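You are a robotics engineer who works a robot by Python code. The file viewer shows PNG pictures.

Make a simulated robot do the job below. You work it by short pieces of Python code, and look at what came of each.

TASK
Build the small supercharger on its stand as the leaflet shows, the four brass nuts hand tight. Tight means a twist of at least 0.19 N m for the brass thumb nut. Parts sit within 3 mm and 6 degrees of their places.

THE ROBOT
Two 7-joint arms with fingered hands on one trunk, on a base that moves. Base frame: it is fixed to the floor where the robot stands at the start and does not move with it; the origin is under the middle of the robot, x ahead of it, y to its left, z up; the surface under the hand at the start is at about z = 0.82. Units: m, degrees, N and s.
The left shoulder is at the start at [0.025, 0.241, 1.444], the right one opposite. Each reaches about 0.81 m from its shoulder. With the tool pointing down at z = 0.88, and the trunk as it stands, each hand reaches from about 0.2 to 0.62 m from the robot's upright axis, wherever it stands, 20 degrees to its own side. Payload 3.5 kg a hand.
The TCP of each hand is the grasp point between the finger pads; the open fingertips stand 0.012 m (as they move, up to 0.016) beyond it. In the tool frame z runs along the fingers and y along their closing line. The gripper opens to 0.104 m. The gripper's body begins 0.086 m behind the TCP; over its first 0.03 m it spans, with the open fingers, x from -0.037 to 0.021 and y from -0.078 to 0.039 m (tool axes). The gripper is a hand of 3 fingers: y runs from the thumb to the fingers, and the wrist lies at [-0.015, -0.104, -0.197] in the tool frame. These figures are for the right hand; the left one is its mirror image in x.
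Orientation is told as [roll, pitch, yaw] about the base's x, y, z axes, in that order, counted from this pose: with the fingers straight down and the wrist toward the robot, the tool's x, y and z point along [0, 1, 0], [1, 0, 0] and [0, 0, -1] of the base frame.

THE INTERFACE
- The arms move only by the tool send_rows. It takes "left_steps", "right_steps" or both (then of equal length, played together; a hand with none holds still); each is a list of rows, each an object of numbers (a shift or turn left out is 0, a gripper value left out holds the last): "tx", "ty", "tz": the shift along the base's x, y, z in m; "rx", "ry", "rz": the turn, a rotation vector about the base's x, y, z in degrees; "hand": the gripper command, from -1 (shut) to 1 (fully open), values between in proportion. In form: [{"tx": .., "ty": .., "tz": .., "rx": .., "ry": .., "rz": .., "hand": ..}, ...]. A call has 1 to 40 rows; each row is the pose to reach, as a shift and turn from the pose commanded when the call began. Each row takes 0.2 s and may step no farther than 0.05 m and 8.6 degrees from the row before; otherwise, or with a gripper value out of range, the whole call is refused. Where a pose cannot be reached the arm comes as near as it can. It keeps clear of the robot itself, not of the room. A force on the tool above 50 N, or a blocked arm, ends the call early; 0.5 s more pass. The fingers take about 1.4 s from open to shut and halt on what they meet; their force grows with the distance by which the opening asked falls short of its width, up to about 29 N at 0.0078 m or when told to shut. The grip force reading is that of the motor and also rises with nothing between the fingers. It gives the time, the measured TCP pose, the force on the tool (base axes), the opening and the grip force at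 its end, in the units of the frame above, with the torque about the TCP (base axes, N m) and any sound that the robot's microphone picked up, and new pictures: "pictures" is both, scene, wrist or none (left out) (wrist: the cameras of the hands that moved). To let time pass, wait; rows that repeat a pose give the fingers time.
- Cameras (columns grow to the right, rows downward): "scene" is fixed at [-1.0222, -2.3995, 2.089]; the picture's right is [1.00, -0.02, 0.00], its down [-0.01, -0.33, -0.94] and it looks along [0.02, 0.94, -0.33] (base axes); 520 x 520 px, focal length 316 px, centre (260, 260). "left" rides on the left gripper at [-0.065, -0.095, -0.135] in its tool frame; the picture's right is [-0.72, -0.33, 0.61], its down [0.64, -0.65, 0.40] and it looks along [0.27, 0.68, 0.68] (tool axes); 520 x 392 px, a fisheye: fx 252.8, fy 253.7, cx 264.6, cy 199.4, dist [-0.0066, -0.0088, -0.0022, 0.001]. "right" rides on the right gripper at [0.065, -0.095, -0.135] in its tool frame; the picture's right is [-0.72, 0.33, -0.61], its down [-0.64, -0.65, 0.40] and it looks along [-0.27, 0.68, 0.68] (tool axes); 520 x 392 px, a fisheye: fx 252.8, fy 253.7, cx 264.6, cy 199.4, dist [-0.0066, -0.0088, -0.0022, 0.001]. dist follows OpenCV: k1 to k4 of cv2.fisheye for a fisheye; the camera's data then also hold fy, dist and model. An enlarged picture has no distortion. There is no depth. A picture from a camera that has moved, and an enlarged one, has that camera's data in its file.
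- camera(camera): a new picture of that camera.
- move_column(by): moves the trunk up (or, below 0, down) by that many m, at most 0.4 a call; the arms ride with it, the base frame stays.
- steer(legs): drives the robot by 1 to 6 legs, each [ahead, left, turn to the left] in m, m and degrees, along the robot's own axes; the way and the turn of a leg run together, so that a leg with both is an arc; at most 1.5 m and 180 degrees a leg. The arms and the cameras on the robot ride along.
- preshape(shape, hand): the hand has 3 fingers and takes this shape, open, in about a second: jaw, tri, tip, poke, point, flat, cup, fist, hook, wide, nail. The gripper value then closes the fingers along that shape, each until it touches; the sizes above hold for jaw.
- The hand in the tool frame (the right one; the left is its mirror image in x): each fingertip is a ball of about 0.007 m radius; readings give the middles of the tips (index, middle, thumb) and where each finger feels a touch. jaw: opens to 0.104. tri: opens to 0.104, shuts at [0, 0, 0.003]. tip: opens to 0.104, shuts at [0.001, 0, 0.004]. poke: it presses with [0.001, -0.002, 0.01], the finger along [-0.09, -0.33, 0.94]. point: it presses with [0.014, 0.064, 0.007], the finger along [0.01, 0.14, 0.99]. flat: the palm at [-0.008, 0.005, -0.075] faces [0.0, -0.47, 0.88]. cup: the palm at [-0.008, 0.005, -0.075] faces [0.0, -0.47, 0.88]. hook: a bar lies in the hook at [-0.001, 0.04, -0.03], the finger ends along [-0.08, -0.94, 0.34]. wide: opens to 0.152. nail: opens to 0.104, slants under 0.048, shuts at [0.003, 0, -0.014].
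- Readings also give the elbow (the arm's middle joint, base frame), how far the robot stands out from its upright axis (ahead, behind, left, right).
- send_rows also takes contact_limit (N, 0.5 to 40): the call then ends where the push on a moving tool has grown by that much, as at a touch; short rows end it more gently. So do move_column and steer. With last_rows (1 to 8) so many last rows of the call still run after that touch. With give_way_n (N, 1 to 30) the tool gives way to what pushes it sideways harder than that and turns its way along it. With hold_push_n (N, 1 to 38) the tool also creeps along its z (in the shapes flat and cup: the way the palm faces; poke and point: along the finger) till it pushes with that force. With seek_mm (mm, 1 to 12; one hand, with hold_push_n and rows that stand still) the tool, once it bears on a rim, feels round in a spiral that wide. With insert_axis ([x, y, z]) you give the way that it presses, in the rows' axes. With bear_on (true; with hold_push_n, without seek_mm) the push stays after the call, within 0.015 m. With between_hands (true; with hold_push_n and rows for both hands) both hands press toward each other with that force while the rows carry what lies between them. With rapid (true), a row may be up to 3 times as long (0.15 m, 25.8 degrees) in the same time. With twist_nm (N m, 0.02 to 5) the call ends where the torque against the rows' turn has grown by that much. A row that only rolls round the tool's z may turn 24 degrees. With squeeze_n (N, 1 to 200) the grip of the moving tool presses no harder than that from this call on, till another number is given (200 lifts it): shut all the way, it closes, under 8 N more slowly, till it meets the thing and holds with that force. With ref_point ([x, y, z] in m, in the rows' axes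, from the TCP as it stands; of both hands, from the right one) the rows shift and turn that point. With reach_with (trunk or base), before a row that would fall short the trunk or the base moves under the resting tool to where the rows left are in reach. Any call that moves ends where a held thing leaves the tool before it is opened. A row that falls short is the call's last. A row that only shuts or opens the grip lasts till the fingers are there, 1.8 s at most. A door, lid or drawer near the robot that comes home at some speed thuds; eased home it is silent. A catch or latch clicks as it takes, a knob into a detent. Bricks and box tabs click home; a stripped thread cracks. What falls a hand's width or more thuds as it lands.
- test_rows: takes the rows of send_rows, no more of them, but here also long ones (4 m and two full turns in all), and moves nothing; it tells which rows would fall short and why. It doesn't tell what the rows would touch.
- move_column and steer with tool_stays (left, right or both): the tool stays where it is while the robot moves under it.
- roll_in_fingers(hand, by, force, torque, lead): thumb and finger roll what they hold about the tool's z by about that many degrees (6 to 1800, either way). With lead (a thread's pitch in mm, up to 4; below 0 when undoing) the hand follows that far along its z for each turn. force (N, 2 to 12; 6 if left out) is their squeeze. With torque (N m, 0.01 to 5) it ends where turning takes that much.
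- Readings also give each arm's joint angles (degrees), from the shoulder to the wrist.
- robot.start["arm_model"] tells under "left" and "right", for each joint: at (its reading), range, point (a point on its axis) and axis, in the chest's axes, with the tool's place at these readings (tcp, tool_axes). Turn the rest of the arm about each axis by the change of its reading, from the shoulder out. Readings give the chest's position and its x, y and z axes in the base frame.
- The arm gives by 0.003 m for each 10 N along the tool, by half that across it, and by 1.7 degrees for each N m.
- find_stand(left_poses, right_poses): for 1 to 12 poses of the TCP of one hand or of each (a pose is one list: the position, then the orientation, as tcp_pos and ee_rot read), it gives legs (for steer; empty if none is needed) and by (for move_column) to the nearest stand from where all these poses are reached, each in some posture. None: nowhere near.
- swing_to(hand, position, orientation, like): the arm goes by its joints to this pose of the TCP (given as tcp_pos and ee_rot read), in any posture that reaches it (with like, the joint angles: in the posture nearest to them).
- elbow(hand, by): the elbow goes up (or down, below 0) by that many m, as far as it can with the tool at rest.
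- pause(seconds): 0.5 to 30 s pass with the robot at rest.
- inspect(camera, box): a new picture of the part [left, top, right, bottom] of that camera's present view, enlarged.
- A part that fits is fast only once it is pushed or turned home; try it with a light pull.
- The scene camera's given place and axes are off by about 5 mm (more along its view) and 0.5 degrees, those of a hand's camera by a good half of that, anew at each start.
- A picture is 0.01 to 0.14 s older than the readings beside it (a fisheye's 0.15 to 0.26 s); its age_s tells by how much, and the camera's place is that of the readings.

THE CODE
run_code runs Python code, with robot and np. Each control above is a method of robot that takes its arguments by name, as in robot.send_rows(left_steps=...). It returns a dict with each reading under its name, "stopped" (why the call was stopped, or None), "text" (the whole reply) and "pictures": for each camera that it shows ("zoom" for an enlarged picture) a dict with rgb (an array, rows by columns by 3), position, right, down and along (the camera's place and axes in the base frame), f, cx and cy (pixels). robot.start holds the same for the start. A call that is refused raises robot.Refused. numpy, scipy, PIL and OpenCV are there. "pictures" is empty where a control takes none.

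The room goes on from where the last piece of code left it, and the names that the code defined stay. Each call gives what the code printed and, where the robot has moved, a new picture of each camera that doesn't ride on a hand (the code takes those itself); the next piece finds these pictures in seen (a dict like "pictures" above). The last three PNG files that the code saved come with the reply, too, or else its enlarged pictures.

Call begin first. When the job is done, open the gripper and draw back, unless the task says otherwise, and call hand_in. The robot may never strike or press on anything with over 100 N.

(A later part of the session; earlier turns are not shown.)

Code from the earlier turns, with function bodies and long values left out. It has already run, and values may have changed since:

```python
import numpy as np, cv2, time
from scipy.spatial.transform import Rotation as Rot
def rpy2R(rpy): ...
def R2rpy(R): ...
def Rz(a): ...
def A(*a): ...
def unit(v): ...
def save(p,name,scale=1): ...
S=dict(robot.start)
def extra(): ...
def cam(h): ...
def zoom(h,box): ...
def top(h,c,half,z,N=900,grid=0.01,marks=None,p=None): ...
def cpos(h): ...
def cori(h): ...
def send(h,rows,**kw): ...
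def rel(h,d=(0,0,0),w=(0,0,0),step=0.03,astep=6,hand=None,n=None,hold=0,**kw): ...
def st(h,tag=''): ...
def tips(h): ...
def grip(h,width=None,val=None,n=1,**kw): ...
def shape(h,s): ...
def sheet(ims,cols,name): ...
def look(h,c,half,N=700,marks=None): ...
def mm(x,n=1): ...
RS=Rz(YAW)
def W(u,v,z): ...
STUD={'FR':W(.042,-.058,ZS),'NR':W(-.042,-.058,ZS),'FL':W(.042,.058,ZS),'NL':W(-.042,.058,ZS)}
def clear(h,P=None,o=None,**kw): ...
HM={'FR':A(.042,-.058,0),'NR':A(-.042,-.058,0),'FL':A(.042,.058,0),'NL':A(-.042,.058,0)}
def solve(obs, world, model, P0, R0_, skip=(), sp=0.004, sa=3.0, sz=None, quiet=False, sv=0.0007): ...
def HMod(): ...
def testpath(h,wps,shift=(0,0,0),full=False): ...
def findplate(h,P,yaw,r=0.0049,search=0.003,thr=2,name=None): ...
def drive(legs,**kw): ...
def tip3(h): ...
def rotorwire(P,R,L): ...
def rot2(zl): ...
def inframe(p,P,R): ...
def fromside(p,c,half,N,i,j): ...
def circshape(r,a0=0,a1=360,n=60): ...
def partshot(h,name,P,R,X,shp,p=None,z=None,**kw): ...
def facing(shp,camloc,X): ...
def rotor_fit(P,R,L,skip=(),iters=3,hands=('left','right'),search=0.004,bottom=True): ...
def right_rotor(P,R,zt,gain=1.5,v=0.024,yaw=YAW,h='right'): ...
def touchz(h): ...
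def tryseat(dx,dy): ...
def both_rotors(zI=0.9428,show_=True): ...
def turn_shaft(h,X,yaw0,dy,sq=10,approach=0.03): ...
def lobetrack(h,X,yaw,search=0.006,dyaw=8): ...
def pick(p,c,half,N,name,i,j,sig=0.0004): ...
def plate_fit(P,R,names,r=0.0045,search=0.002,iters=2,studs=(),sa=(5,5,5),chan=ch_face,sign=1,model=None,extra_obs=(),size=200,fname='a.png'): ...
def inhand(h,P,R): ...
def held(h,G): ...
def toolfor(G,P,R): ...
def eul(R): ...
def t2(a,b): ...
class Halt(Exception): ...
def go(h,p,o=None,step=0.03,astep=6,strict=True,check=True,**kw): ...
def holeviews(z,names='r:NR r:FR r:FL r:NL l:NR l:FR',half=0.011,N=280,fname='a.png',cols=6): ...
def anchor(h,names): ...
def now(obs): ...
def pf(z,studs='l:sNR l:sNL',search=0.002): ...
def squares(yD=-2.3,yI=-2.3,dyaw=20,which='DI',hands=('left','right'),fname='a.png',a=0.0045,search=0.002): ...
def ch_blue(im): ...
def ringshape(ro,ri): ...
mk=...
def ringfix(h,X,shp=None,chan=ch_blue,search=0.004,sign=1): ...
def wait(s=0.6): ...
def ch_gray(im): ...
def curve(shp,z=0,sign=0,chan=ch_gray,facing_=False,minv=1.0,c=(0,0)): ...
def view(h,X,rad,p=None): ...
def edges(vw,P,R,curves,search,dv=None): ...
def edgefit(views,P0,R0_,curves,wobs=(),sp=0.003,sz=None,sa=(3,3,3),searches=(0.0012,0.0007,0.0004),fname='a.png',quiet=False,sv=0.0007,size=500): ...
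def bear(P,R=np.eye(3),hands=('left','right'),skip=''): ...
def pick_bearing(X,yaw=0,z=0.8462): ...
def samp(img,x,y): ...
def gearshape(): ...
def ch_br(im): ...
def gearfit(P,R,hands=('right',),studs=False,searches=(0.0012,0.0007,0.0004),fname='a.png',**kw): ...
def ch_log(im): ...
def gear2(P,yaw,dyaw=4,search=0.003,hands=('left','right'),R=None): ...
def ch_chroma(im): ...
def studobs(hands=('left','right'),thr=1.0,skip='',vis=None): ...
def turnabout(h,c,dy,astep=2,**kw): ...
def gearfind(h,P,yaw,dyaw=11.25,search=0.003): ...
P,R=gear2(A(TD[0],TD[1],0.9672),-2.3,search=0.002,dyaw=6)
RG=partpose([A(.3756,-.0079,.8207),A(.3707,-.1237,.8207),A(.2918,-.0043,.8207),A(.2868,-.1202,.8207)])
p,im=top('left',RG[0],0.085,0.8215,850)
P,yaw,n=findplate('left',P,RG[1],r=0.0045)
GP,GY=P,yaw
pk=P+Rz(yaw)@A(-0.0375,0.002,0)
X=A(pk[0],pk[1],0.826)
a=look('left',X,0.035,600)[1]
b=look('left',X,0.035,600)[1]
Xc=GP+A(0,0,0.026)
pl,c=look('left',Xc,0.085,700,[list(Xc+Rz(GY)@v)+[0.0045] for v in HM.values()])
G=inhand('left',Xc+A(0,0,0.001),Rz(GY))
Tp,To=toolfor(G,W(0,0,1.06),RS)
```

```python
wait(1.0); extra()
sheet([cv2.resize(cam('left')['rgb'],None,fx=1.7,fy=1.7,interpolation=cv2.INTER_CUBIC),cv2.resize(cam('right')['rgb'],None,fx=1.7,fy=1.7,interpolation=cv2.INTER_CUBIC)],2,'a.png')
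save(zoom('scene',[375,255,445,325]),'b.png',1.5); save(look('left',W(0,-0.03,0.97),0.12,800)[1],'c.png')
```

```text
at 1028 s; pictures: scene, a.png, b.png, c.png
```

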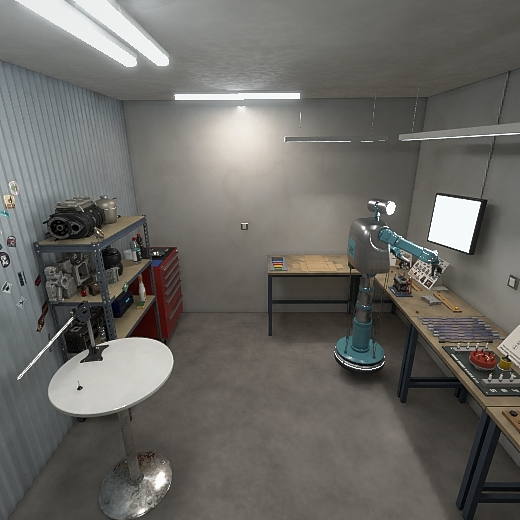

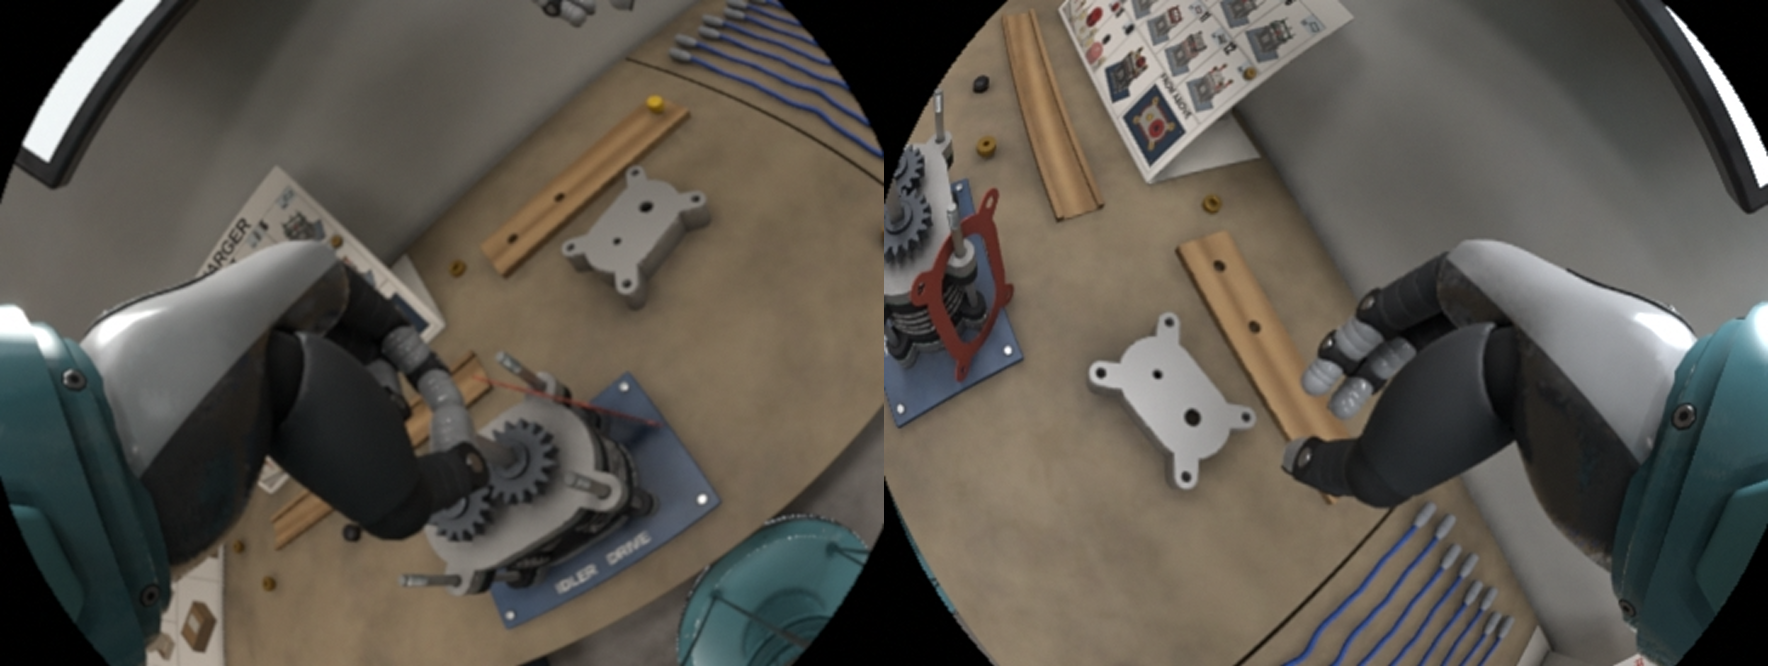

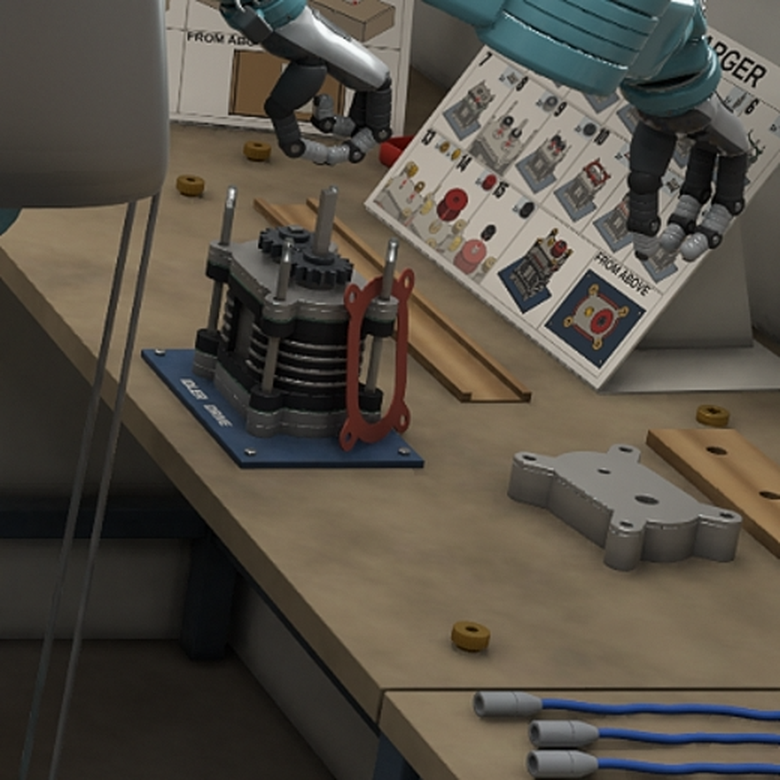

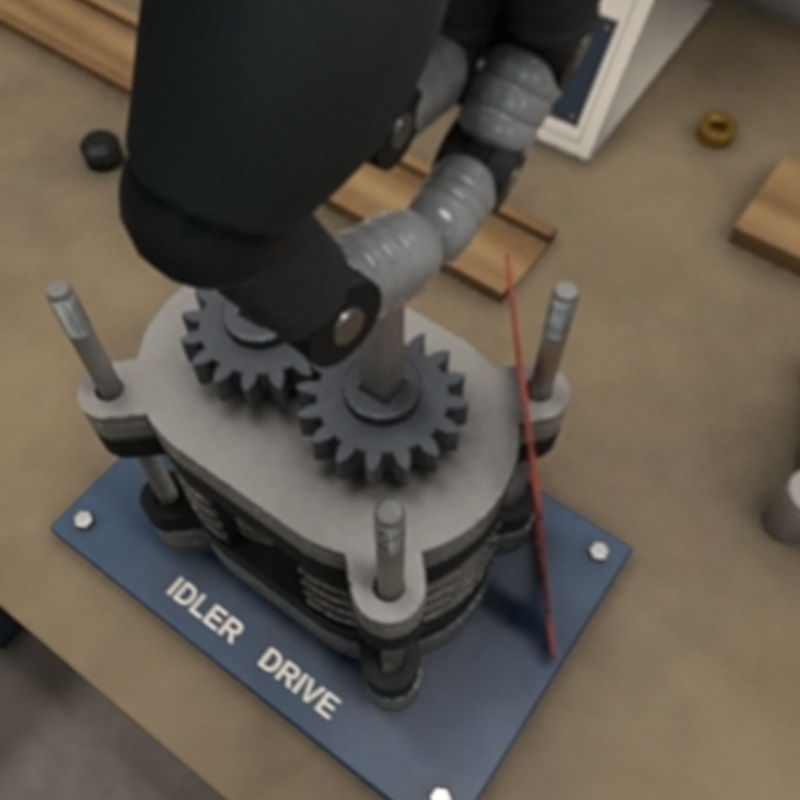

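```python
go('left',[0.34,0.22,1.09],step=0.015); go('left',[0.47,0.36,1.10],[0,10,-65])
go('right',[0.52,0.08,1.02],[0,-10,100]); wait(0.6)
Xg=A(0.385,0.175,0.905)
pr1,a=look('right',Xg,0.10,800); pl1,b=look('left',Xg,0.10,800); sheet([a,b],2,'a.png')
```

```text
at 1036 s; pictures: scene, a.png
```

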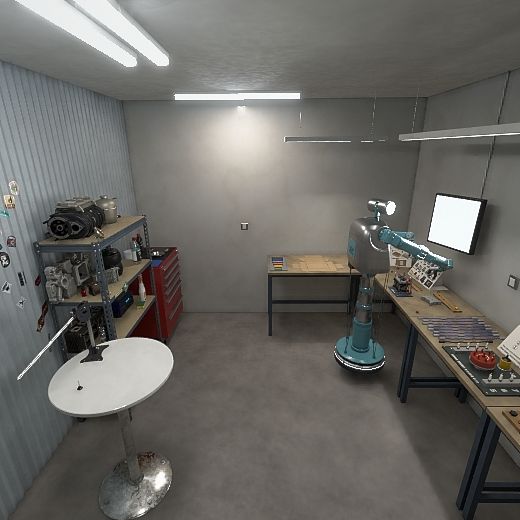

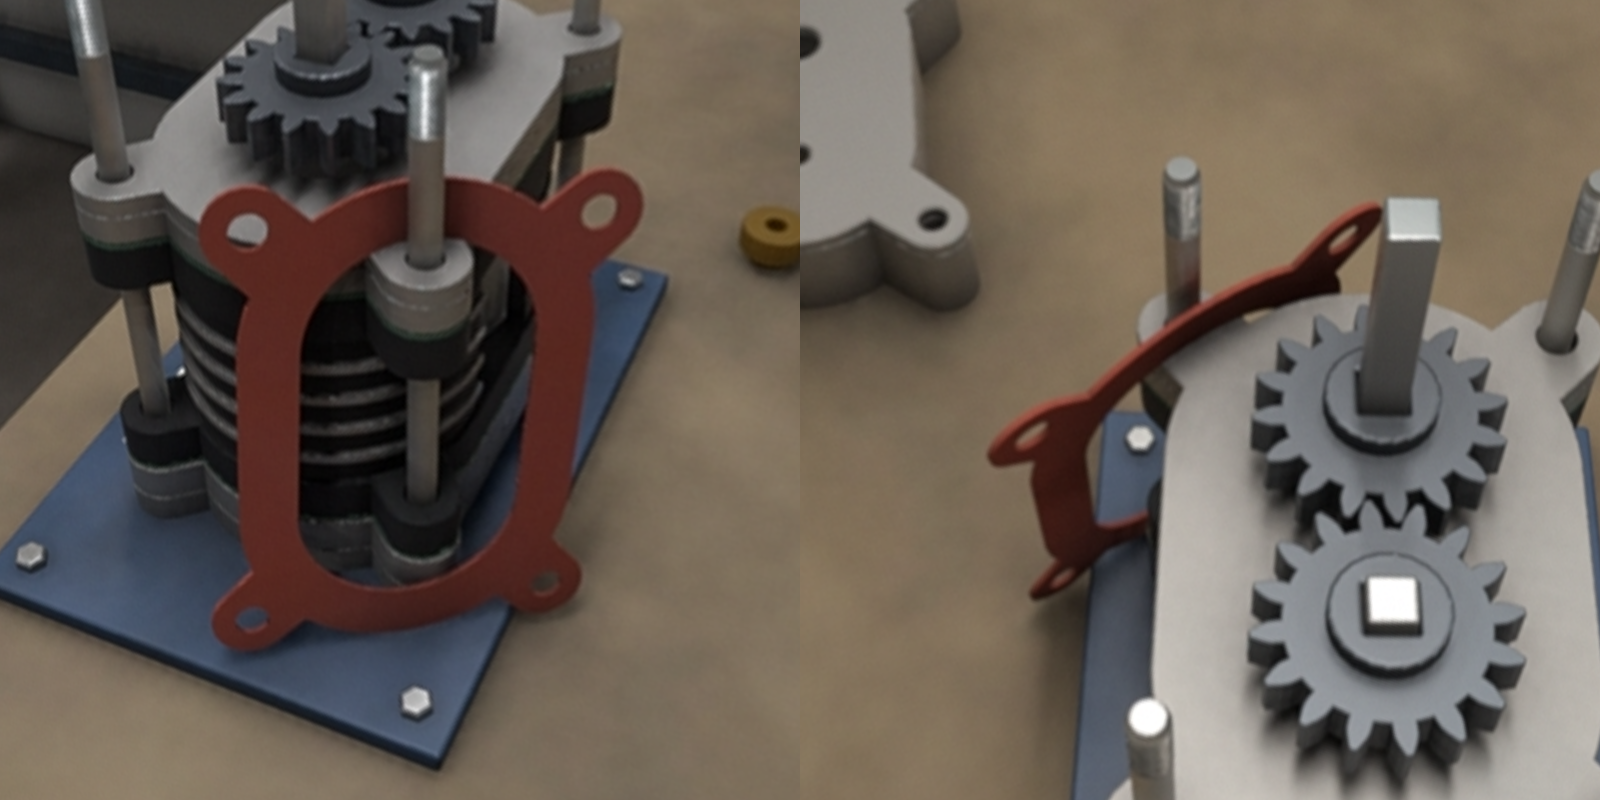

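```python
ob=[pick(pr1,Xg,0.10,800,n,i,j) for n,i,j in (('hNL',247,230),('hFL',598,211),('hNR',254,619),('hFR',544,582))]+[pick(pl1,Xg,0.10,800,n,i,j) for n,i,j in (('hNL',545,239),('hFL',231,436),('hFR',265,577))]
zn=unit([0.65,-0.75,0.15]); vv=unit(A(0,0,1)-zn*zn[2]); Rg=np.array([np.cross(vv,zn),vv,zn]).T
Pg,Rg=solve(ob,{},HMod(),A(0.39,0.18,0.895),Rg,sp=0.02,sa=20); print(np.round(Rg,3))
for k,v in HM.items(): print(k,mm(Pg+Rg@v))
print('stud FR tip in gasket frame',mm(Rg.T@(STUD['FR']-Pg)),'at plate',mm(Rg.T@(A(*STUD['FR'][:2],0.9474)-Pg)))
am=robot.start['arm_model']['right']; print([ (j['range']) for j in am['joints']] if 'joints' in am else am)
print(S['right_joint angles'],S['left_joint angles'])
```

```text
res {'r:hNL': 0.6, 'r:hFL': 0.2, 'r:hNR': 0.9, 'r:hFR': 0.2, 'l:hNL': 0.2, 'l:hFL': 0.8, 'l:hFR': 0.8}
  view err [('right', [-0.1, 0.1, 0.0]), ('left', [0.1, -0.1, -0.0])]
  part [388.16, 176.42, 895.16] rot [79.71  5.57 34.65] sd [0.64, 0.77, 0.9] [0.36 0.27 0.48]
[[ 0.819 -0.023  0.574]
 [ 0.566  0.201 -0.8  ]
 [-0.097  0.979  0.178]]
FR [423.9, 188.5, 834.3]
NR [355.1, 141.0, 842.4]
FL [421.2, 211.9, 947.9]
NL [352.4, 164.3, 956.0]
stud FR tip in gasket frame [-7.7, 103.7, 15.9] at plate [-2.5, 51.9, 6.5]
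{'at': [82.26, 16.21, -83.35, 102.95, -133.96, 92.14, -96.76], 'range': [[-66.0, 170.0], [-23.0, 147.0], [-147.0, 147.0], [2.0, 144.0], [-164.0, 164.0], [-115.0, 115.0], [-172.0, 172.0]], 'point': [[0.02, -0.1735, 0.0], [0.02, -0.2405, 0.0], [0.1061, -0.2658, -0.0117], [0.3153, -0.2973, -0.0368], [0.35, -0.2106, -0.0306], [0.3633, -0.0228, -0.0108], [0.397, -0.0227, -0.0543]], 'axis': [[0.0, -1.0, 0.0], [-0.1346, 0.0, -0.9909], [0.9515, -0.2792, -0.1293], [0.1017, -0.1111, 0.9886], [0.0699, 0.9921, 0.1043], [-0.7849, 0.1192, -0.6081], [0.6127, 0.0023, -0.7903]], 'slides': [False, False, False, False, False, False, False], 'tcp': [0.4704, -0.0072, -0.2066], 'tool_axes': [[-0.0001, 1.0, 0.0028], [0.9999, 0.0001, 0.0137], [0.0136, 0.0028, -0.9999]]}
[63.8, 5.9, -71.8, 16.2, 117.1, -74.5, -105.0] [51.7, 39.4, -55.2, 89.0, 73.3, -71.9, -28.3]
at 1036 s; pictures: none, as the robot has not moved
```

```python
def frame(ty,tz): ty=unit(ty); tz=unit(np.array(tz)-ty*(ty@np.array(tz))); return np.array([np.cross(ty,tz),ty,tz]).T
def interp(p0,R0_,p1,R1,n):
    w=Rot.from_matrix(R1@R0_.T).as_rotvec(); return [(p0+(np.array(p1)-p0)*(k+1)/n,Rot.from_rotvec(w*(k+1)/n).as_matrix()@R0_) for k in range(n)]
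ug,vg,ng=Rg.T
Ep=Pg+Rg@A(0.042,0.058,-0.00075)
for h in ('right','left'):
  for sg in (1,-1):
    Rp=frame(sg*ng,-vg); T=Ep-Rp@A(0,0,0.004)
    pre=T+A(0,0,0.11)
    print(h,sg,np.round(R2rpy(Rp)),testpath(h,interp(cpos(h),cori(h),pre,Rp,3)+[(T,Rp),(pre,Rp)]))
for yw in (45,70,90):
  for T in (A(0.48,0.0,1.12),A(0.5,-0.05,1.05)):
    Rh=Rz(yw)@rpy2R([0,-90,0]); print('right level',yw,T,testpath('right',interp(cpos('right'),cori('right'),T,Rh,4)))
for yw in (-45,-70,-90):
  for T in (A(0.48,0.35,1.12),A(0.5,0.4,1.05)):
    Rh=Rz(yw)@rpy2R([0,-90,0]); print('left level',yw,T,testpath('left',interp(cpos('left'),cori('left'),T,Rh,4)))
```

```text
right 1 [ -6. -10. -54.] right hand would fall short: row 4, 5 (row 4: joint 2 at its end (1 is at the shoulder); short by 0.098 m and 0.0 degrees; another posture of the arm reaches the last pose; with reach_with the robot looks for a place from which the rows are in reach)
right -1 [  6.  10. 126.] right hand would fall short: row 4 (row 4: the arm is stretched; short by 0.024 m and 0.0 degrees; another posture of the arm reaches the last pose; with reach_with the robot looks for a place from which the rows are in reach)
left 1 [ -6. -10. -54.] every row is in reach
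left -1 [  6.  10. 126.] left hand would fall short: row 3, 4, 5 (row 3: joint 7 at its end (1 is at the shoulder); short by 0.005 m and 5.0 degrees; another posture of the arm reaches the last pose; with reach_with the robot looks for a place from which the rows are in reach)
right level 45 [0.48 0.   1.12] every row is in reach
right level 45 [ 0.5  -0.05  1.05] right hand would fall short: row 3, 4 (row 3: the arm is stretched; short by 0.004 m and 3.0 degrees; the last pose is in reach with the trunk moved by -0.1 m; with reach_with the robot looks for a place from which the rows are in reach)
right level 70 [0.48 0.   1.12] right hand would fall short: row 4 (row 4: the arm is stretched; short by 0.031 m and 20.0 degrees; the last pose is in reach with the trunk moved by -0.1 m; with reach_with the robot looks for a place from which the rows are in reach)
right level 70 [ 0.5  -0.05  1.05] right hand would fall short: row 2, 3, 4 (row 2: the arm is stretched; short by 0.034 m and 21.0 degrees; the last pose is in reach with the trunk moved by -0.2 m; with reach_with the robot looks for a place from which the rows are in reach)
right level 90 [0.48 0.   1.12] right hand would fall short: row 1, 2, 3, 4 (row 1: the arm is stretched; short by 0.01 m and 7.0 degrees; the last pose is in reach with the trunk moved by -0.15 m; with reach_with the robot looks for a place from which the rows are in reach)
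right level 90 [ 0.5  -0.05  1.05] right hand would fall short: row 1, 2, 3, 4 (row 1: the arm is stretched; short by 0.028 m and 16.0 degrees; the last pose is in reach with the trunk moved by -0.25 m; with reach_with the robot looks for a place from which the rows are in reach)
left level -45 [0.48 0.35 1.12] every row is in reach
left level -45 [0.5  0.4  1.05] left hand would fall short: row 4 (row 4: the arm is stretched; short by 0.009 m and 12.0 degrees; the last pose is in reach with the trunk moved by -0.1 m; with reach_with the robot looks for a place from which the rows are in reach)
left level -70 [0.48 0.35 1.12] left hand would fall short: row 4 (row 4: the arm is stretched; short by 0.002 m and 8.0 degrees; the last pose is in reach with the trunk moved by -0.1 m; with reach_with the robot looks for a place from which the rows are in reach)
left level -70 [0.5  0.4  1.05] left hand would fall short: row 3, 4 (row 3: the arm is stretched; short by 0.004 m and 4.0 degrees; the last pose is in reach with the trunk moved by -0.2 m; with reach_with the robot looks for a place from which the rows are in reach)
left level -90 [0.48 0.35 1.12] left hand would fall short: row 4 (row 4: the arm is stretched; short by 0.006 m and 27.0 degrees; the last pose is in reach with the trunk moved by -0.2 m; with reach_with the robot looks for a place from which the rows are in reach)
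left level -90 [0.5  0.4  1.05] left hand would fall short: row 3, 4 (row 3: the arm is stretched; short by 0.013 m and 18.0 degrees; the last pose is in reach with the trunk moved by -0.3 m; with reach_with the robot looks for a place from which the rows are in reach)
at 1036 s; pictures: scene
```

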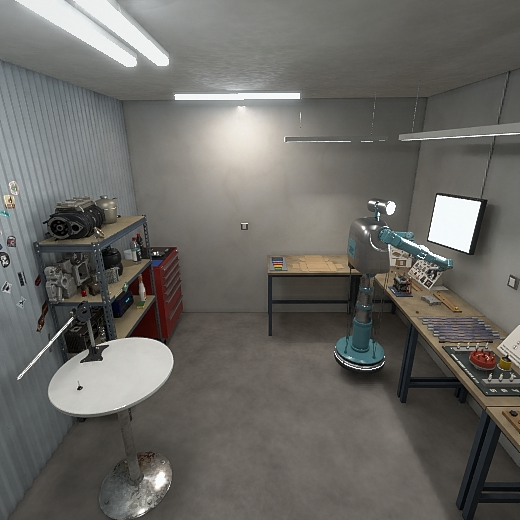

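```python
Rp=frame(ng,-vg); Ep=Pg+Rg@A(0.034,0.050,-0.00075); T=Ep-Rp@A(-0.001,0,0.004)
shape('left','tip'); grip('left',0.016,n=2,squeeze_n=8); tips('left')
print(mm(T),clear('left',T,Rp),clear('left',T+A(0,0,0.06),Rp))
go('right',[0.55,0.07,1.03],[0,-5,100])
go('left',T+vg*0.12,Rp); go('left',T+vg*0.035,step=0.01,contact_limit=3); wait(0.5); st('left')
mk=tip3('left')+[list(Ep)]
sheet([look('right',Ep+A(0,0,0.01),0.06,700,mk)[1],look('left',Ep+A(0,0,0.01),0.06,700,mk)[1]],2,'a.png')
```

```text
tips [[-0.8, 10.3, 3.2], [9.1, -3.8, -48.2], [-0.4, -14.0, 2.0]]
[415.1, 207.7, 944.5] [(21, 'fing', 'FR'), (24, 'palm', 'FL'), (28, 'thumb', 'FR')] [(26, 'fing', 'FR'), (32, 'thumb', 'FR'), (32, 'thumb', 'shaft')]
Traceback (most recent call last):
  File "code183", line 4, in <module>
    go('right',[0.55,0.07,1.03],[0,-5,100])
    ~~^^^^^^^^^^^^^^^^^^^^^^^^^^^^^^^^^^^^^
Halt: go right would fall short: right hand would fall short: row 1, 2 (row 1: the arm is stretched; short by 0.016 m and 2.0 degrees; the last pose is in reach with the trunk moved by -0.05 m; with reach_with the robot looks for a place from which the rows are in reach)
right fingertips at the last pose, as now bent (base frame): [[0.538, 0.086, 1.027], [0.555, 0.089, 1.027], [0.552, 0.053, 1.025]]
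at 1039 s; pictures: scene
```

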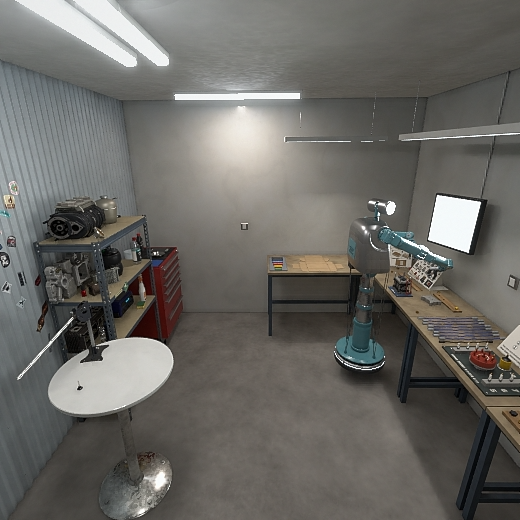

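```python
T=Ep-Rp@A(-0.001,-0.001,0.003)
go('left',T+vg*0.13,Rp); go('left',T+vg*0.035,step=0.005,contact_limit=3); wait(0.5); st('left'); tips('left')
mk=tip3('left')+[list(Ep)]+[list(Pg+Rg@v) for v in HM.values()]
sheet([look('right',Ep+A(0,0,0.01),0.06,700,mk)[1],look('left',Ep+A(0,0,0.01),0.06,700,mk)[1]],2,'a.png')
```

```text
left t=1045.6 p [413.4, 214.3, 977.4] cmd [414.6, 213.8, 977.9] rpy [-5.7, -10.3, -54.5] F [-0.5, 0.2, -0.6] M [-0.02, 0.02, 0.0] w 0.0168 gf 0.1 
   tips [[-1.4, 14.7, 4.0], [9.0, -2.5, -47.1], [0.4, -15.9, 3.4]]
at 1046 s; pictures: scene, a.png
```

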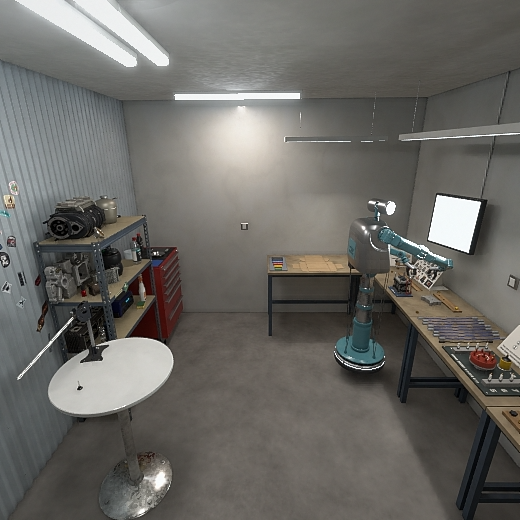

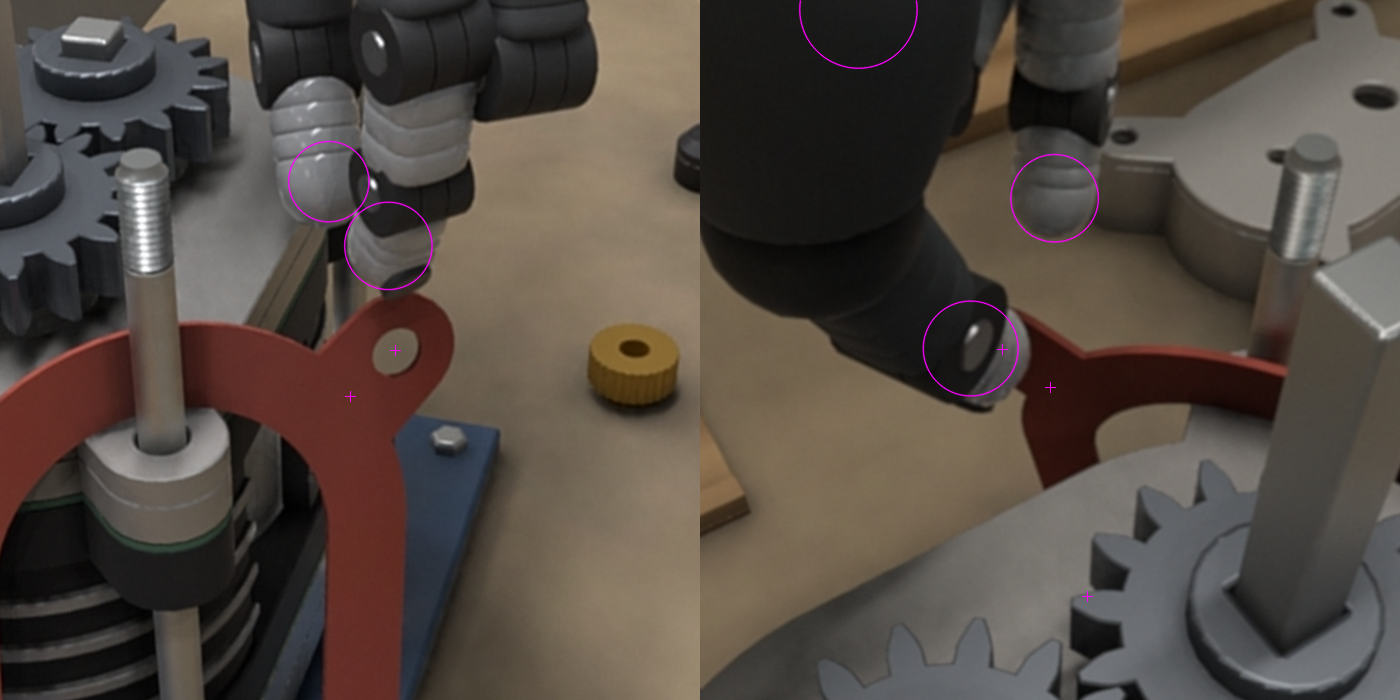

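```python
go('left',T,step=0.003,contact_limit=2); wait(0.5); st('left'); print(mm(touchz('left')))
a=look('right',Ep,0.06,600)[1]
grip('left',val=-1,n=4,squeeze_n=8); st('left'); tips('left'); print(mm(touchz('left')))
b=look('right',Ep,0.06,600)[1]
rel('left',[0,0,0.012],step=0.002,contact_limit=2.5); wait(0.5); st('left'); tips('left'); print(mm(touchz('left')))
c=look('right',Ep,0.06,600)[1]; sheet([a,b,c],3,'a.png')
```

```text
left t=1048.9 p [415.3, 207.3, 943.6] cmd [415.7, 206.8, 943.7] rpy [-5.7, -10.3, -54.5] F [0.1, 0.0, 0.0] M [0.0, 0.04, 0.0] w 0.0168 gf 0.0 
[]
 left t=1050.6 p [415.4, 207.5, 943.8] cmd [415.7, 206.8, 943.7] rpy [-5.7, -10.3, -54.5] F [0.0, 0.0, -0.5] M [0.0, 0.0, -0.01] w 0.0001 gf 7.8 
   tips [[-2.2, 2.1, 3.2], [8.5, -2.4, -53.1], [1.0, -4.2, 3.1]]
[[-1.9, 0.5, 4.2], [0.1, -0.9, 2.3]]
 left t=1052.5 p [415.7, 208.7, 948.0] cmd [414.8, 208.8, 948.1] rpy [-5.7, -10.3, -54.5] F [0.0, -0.3, 0.0] M [0.01, 0.01, 0.0] w 0.0001 gf 7.7 
   tips [[-1.7, 3.2, 3.9], [9.2, -2.4, -57.9], [1.2, -3.8, 2.8]]
[[-1.9, 0.6, 3.9], [0.3, -1.1, 1.9]]
at 1052 s; pictures: scene, a.png
```

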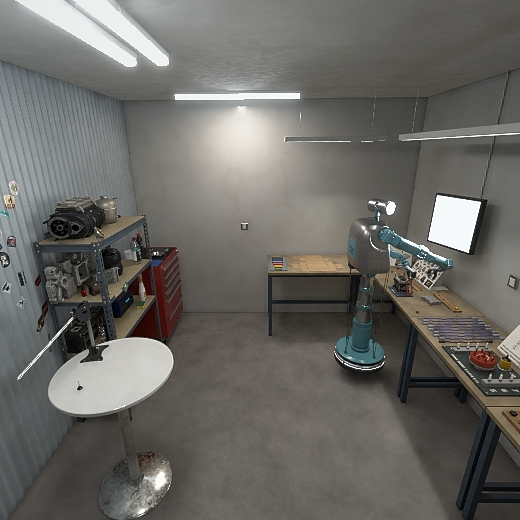

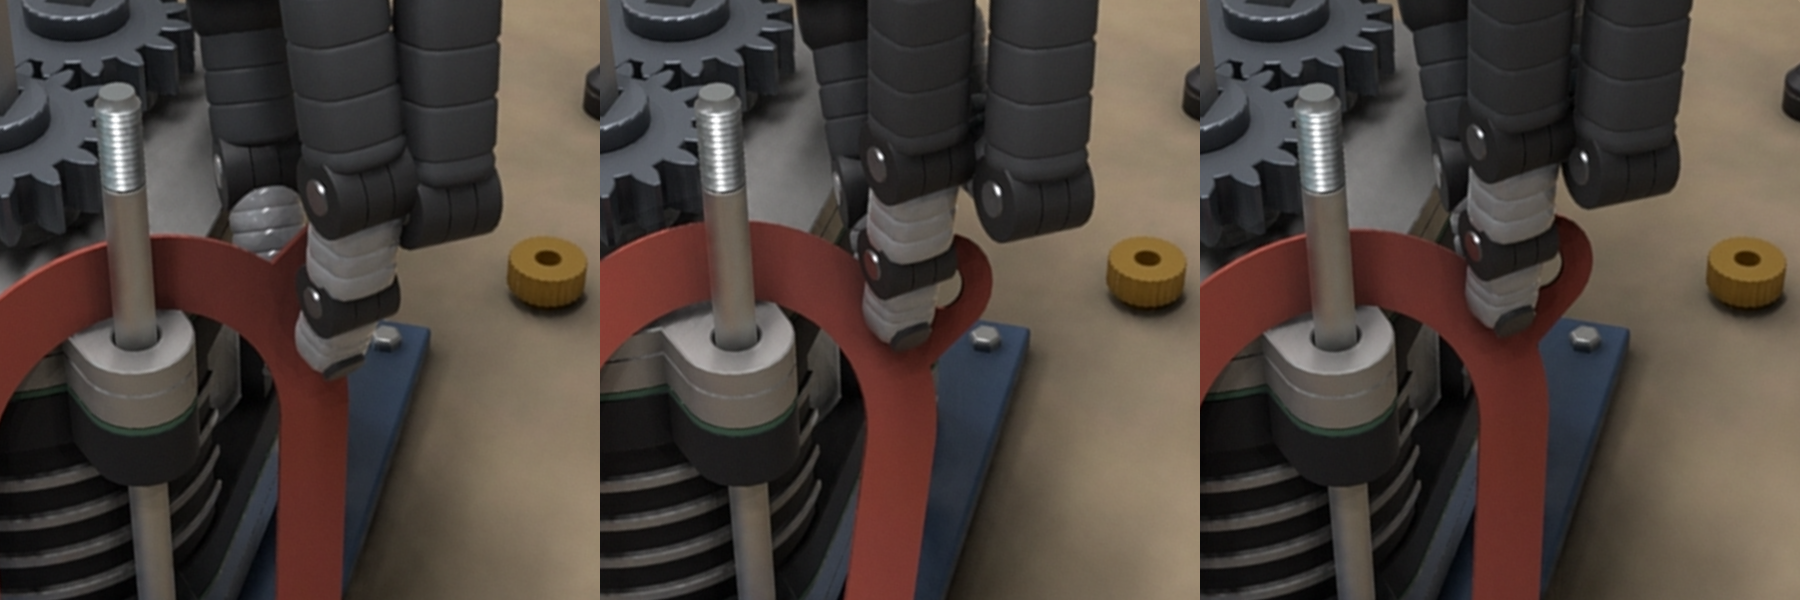

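```python
ims=[]
for k in range(2):
    rel('left',[0,0,0.012],step=0.002,contact_limit=4); st('left'); wait(0.5); tips('left'); print(mm(touchz('left')))
    ims.append(look('right',A(0.39,0.18,0.93),0.10,700)[1])
sheet(ims,2,'a.png')
```

```text
left t=1054.2 p [415.8, 208.9, 961.1] cmd [415.3, 208.8, 960.6] rpy [-5.7, -10.3, -54.5] F [-0.1, -1.1, 0.2] M [0.0, 0.0, 0.02] w 0.0001 gf 7.5 
   tips [[-1.8, 3.1, 4.5], [9.2, -2.4, -57.9], [0.8, -3.4, 1.7]]
[[-1.8, 1.2, 3.2], [0.2, 0.0, 2.6]]
 left t=1056.3 p [415.5, 207.9, 972.8] cmd [415.4, 208.5, 972.7] rpy [-5.6, -10.4, -54.4] F [0.9, 0.1, 0.4] M [0.03, 0.0, 0.01] w 0.0001 gf 7.9 
   tips [[-2.3, 0.6, 2.7], [8.9, -2.4, -59.0], [4.2, -2.6, 2.1]]
[]
at 1057 s; pictures: scene, a.png
```

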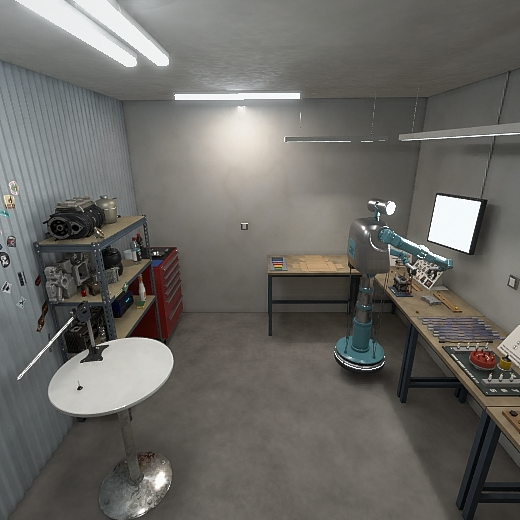

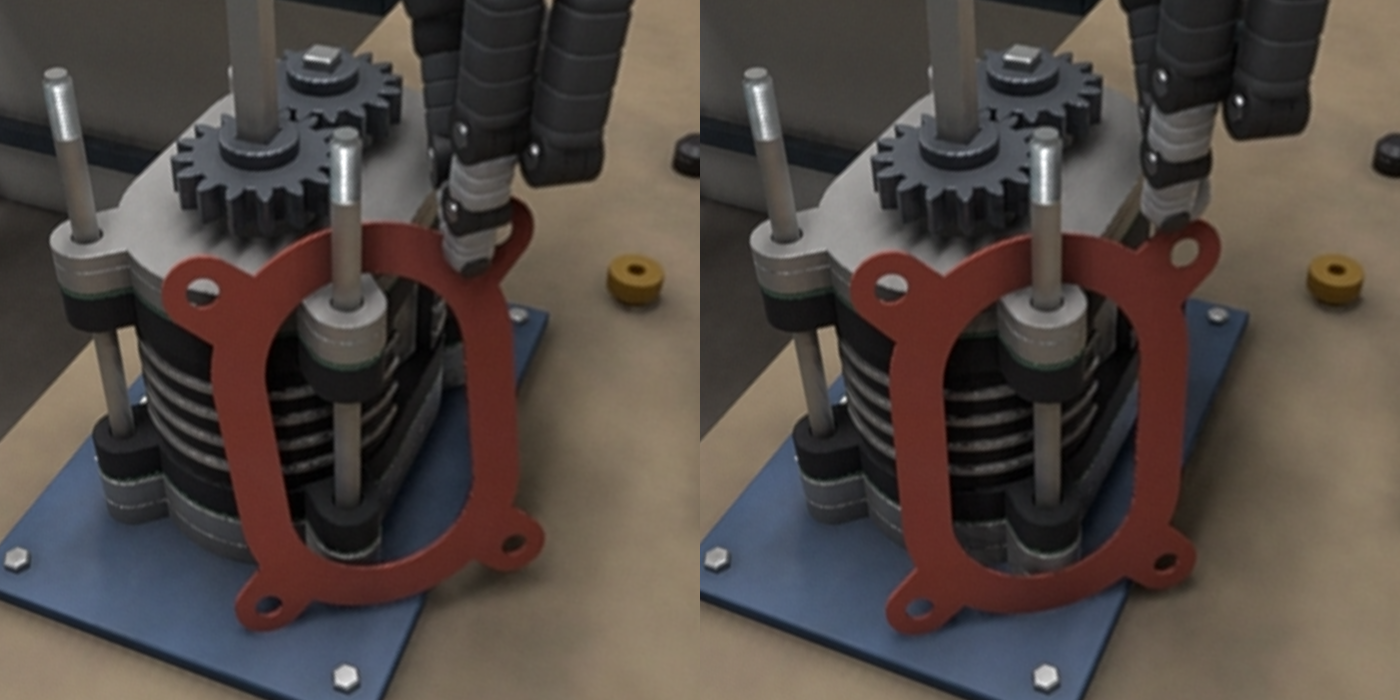

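```python
rel('left',vg*0.015,step=0.005); grip('left',0.016,n=3,squeeze_n=5); wait(0.5); tips('left')
pr1,a=look('right',Xg,0.10,800,[list(Pg+Rg@v) for v in HM.values()]); save(a,'b.png')
Pg,Rg=plate_fit(Pg,Rg,'r:hNR r:hFR r:hNL r:hFL',r=0.0045,search=0.004,iters=3,sa=(2,2,2)); print(np.round(Rg,3)); ug,vg,ng=Rg.T
H=Pg+Rg@A(0.042,0.058,-0.00075); print(mm(H))
```

```text
tips [[-0.5, 15.6, 4.3], [8.9, -3.5, -47.0], [0.2, -16.4, 2.6]]
  res {'r:hNR': 0.1, 'r:hFR': 0.1, 'r:hNL': 0.1, 'r:hFL': 0.1}
  view err [('right', [0.0, -0.0, 0.0])]
  part [389.09, 176.7, 895.67] rot [80.04  2.21 34.69] sd [0.78, 0.94, 0.94] [0.26 0.21 0.31]
[[ 0.822 -0.067  0.566]
 [ 0.569  0.164 -0.806]
 [-0.039  0.984  0.173]]
[419.3, 210.7, 951.0]
at 1063 s; pictures: scene, b.png, a.png
```

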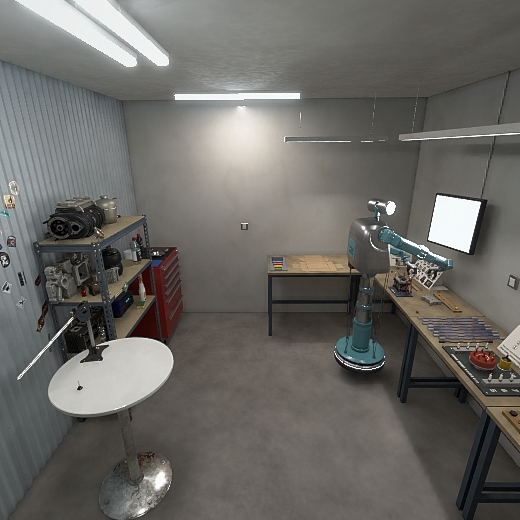

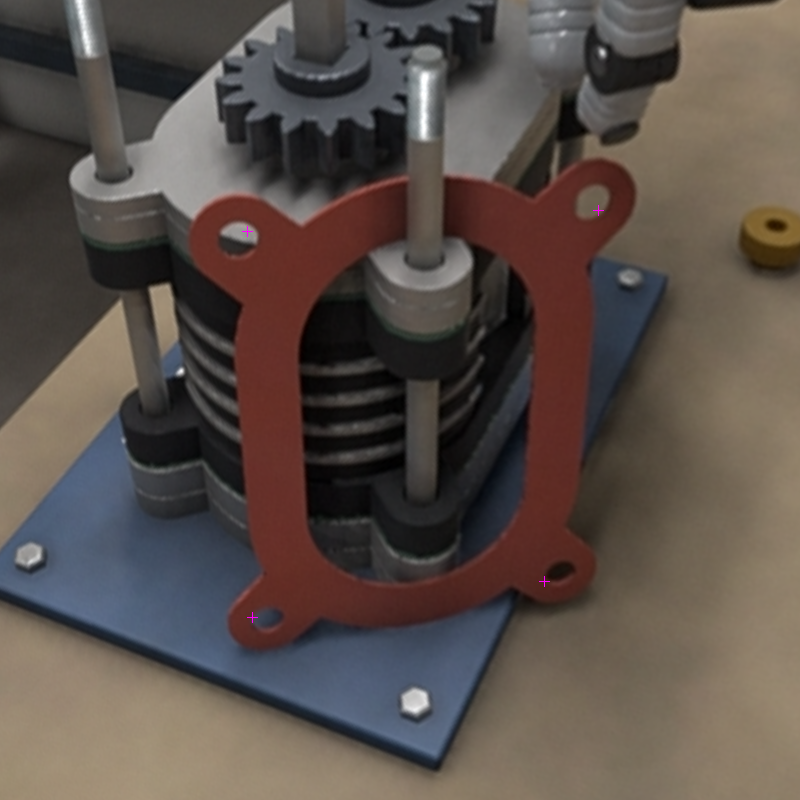

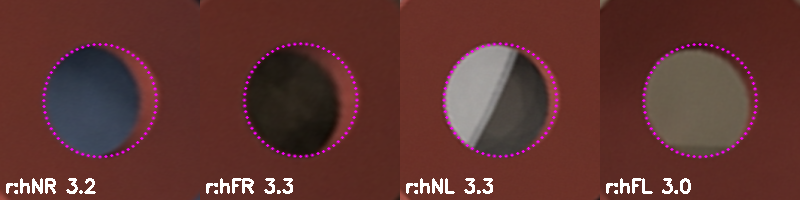

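```python
T=H-Rp@A(-0.0005,-0.0006,0.0031)
go('left',T+vg*0.025,Rp,step=0.005); go('left',T,step=0.003,contact_limit=3); wait(0.5); st('left')
a=look('right',H,0.035,600)[1]
grip('left',val=-1,n=4,squeeze_n=4); st('left'); tips('left'); print(mm(touchz('left')))
b=look('right',H,0.035,600)[1]
rel('left',A(0,0,0.015)-ug*0.005,step=0.002,contact_limit=5); st('left'); wait(0.5); tips('left'); print(mm(touchz('left')))
c=look('right',A(0.39,0.18,0.93),0.10,600)[1]; sheet([a,b,c],3,'a.png')
```

```text
left t=1066.0 p [420.2, 209.0, 952.1] cmd [419.9, 210.9, 954.0] rpy [-5.7, -10.2, -53.9] F [-0.8, -0.2, 0.0] M [0.02, -0.01, 0.05] w 0.0155 gf 0.0 
 left t=1067.7 p [420.2, 209.2, 952.2] cmd [419.9, 210.9, 954.0] rpy [-5.7, -10.2, -53.9] F [1.1, -0.5, 0.0] M [0.02, 0.02, 0.05] w 0.0 gf 4.1 
   tips [[-1.9, 3.5, 5.1], [8.0, -3.3, -52.5], [-0.2, -0.3, 1.8]]
[[0.3, 3.3, 4.8], [-1.5, 2.7, -2.6]]
 left t=1070.0 p [416.1, 207.8, 968.2] cmd [415.8, 208.0, 969.0] rpy [-5.7, -10.2, -53.9] F [0.1, -0.1, -0.7] M [-0.02, -0.01, 0.0] w 0.0 gf 4.0 
   tips [[-2.0, 3.4, 2.6], [8.3, -2.8, -55.6], [-0.2, -0.3, 1.8]]
[[-1.4, 3.0, 2.4], [-1.2, 2.0, -2.2]]
at 1071 s; pictures: scene, a.png
```

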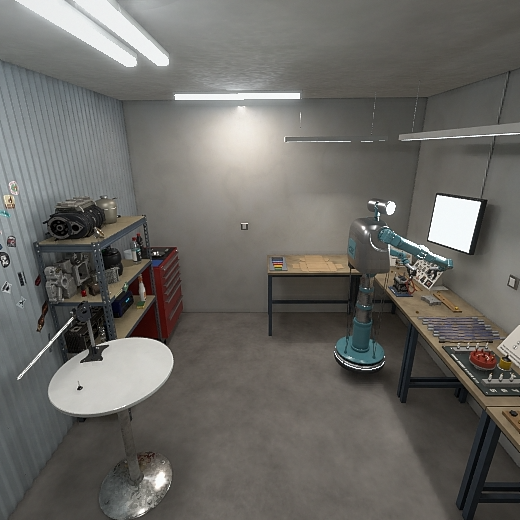

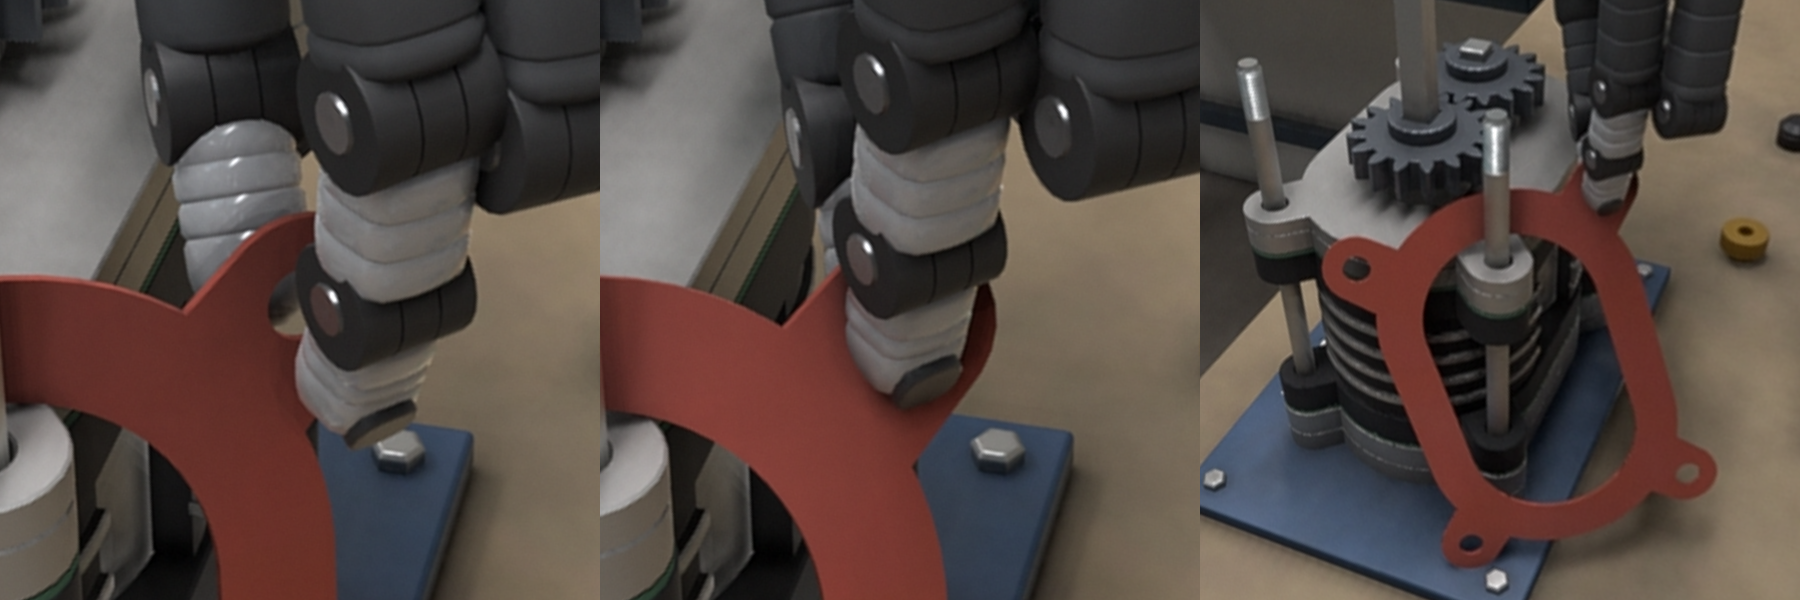

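```python
uh=unit([ug[0],ug[1],0]); nh=unit([ng[0],ng[1],0]); ims=[]
for du,dz in ((-0.013,0.020),(-0.004,0.026),(-0.014,0.022)):
    rel('left',A(0,0,dz)+uh*du,step=0.003,contact_limit=5); st('left'); stp=S['stopped']; wait(0.5); tips('left'); print(mm(touchz('left')))
    ims.append(look('right',A(0.39,0.18,0.96),0.11,600)[1])
    if stp or not len(touchz('left')): break
sheet(ims,3,'a.png')
```

```text
left t=1072.8 p [405.1, 200.9, 989.0] cmd [405.1, 200.6, 989.0] rpy [-5.7, -10.3, -54.1] F [-4.7, 10.1, 7.5] M [0.74, 0.31, -0.14] w 0.0 gf 4.1 
   tips [[-1.8, 3.4, 3.9], [8.3, -2.8, -55.6], [0.1, -0.7, 2.0]]
[[-0.3, 4.6, 4.5]]
 left t=1075.8 p [403.5, 197.3, 1014.0] cmd [402.1, 198.2, 1014.9] rpy [-5.7, -10.3, -54.0] F [0.0, 1.3, -1.7] M [-0.06, -0.02, -0.03] w 0.0 gf 3.9 
   tips [[-2.1, 4.9, 4.2], [8.3, -2.8, -55.6], [0.1, -1.4, 2.4]]
[]
at 1076 s; pictures: scene, a.png
```

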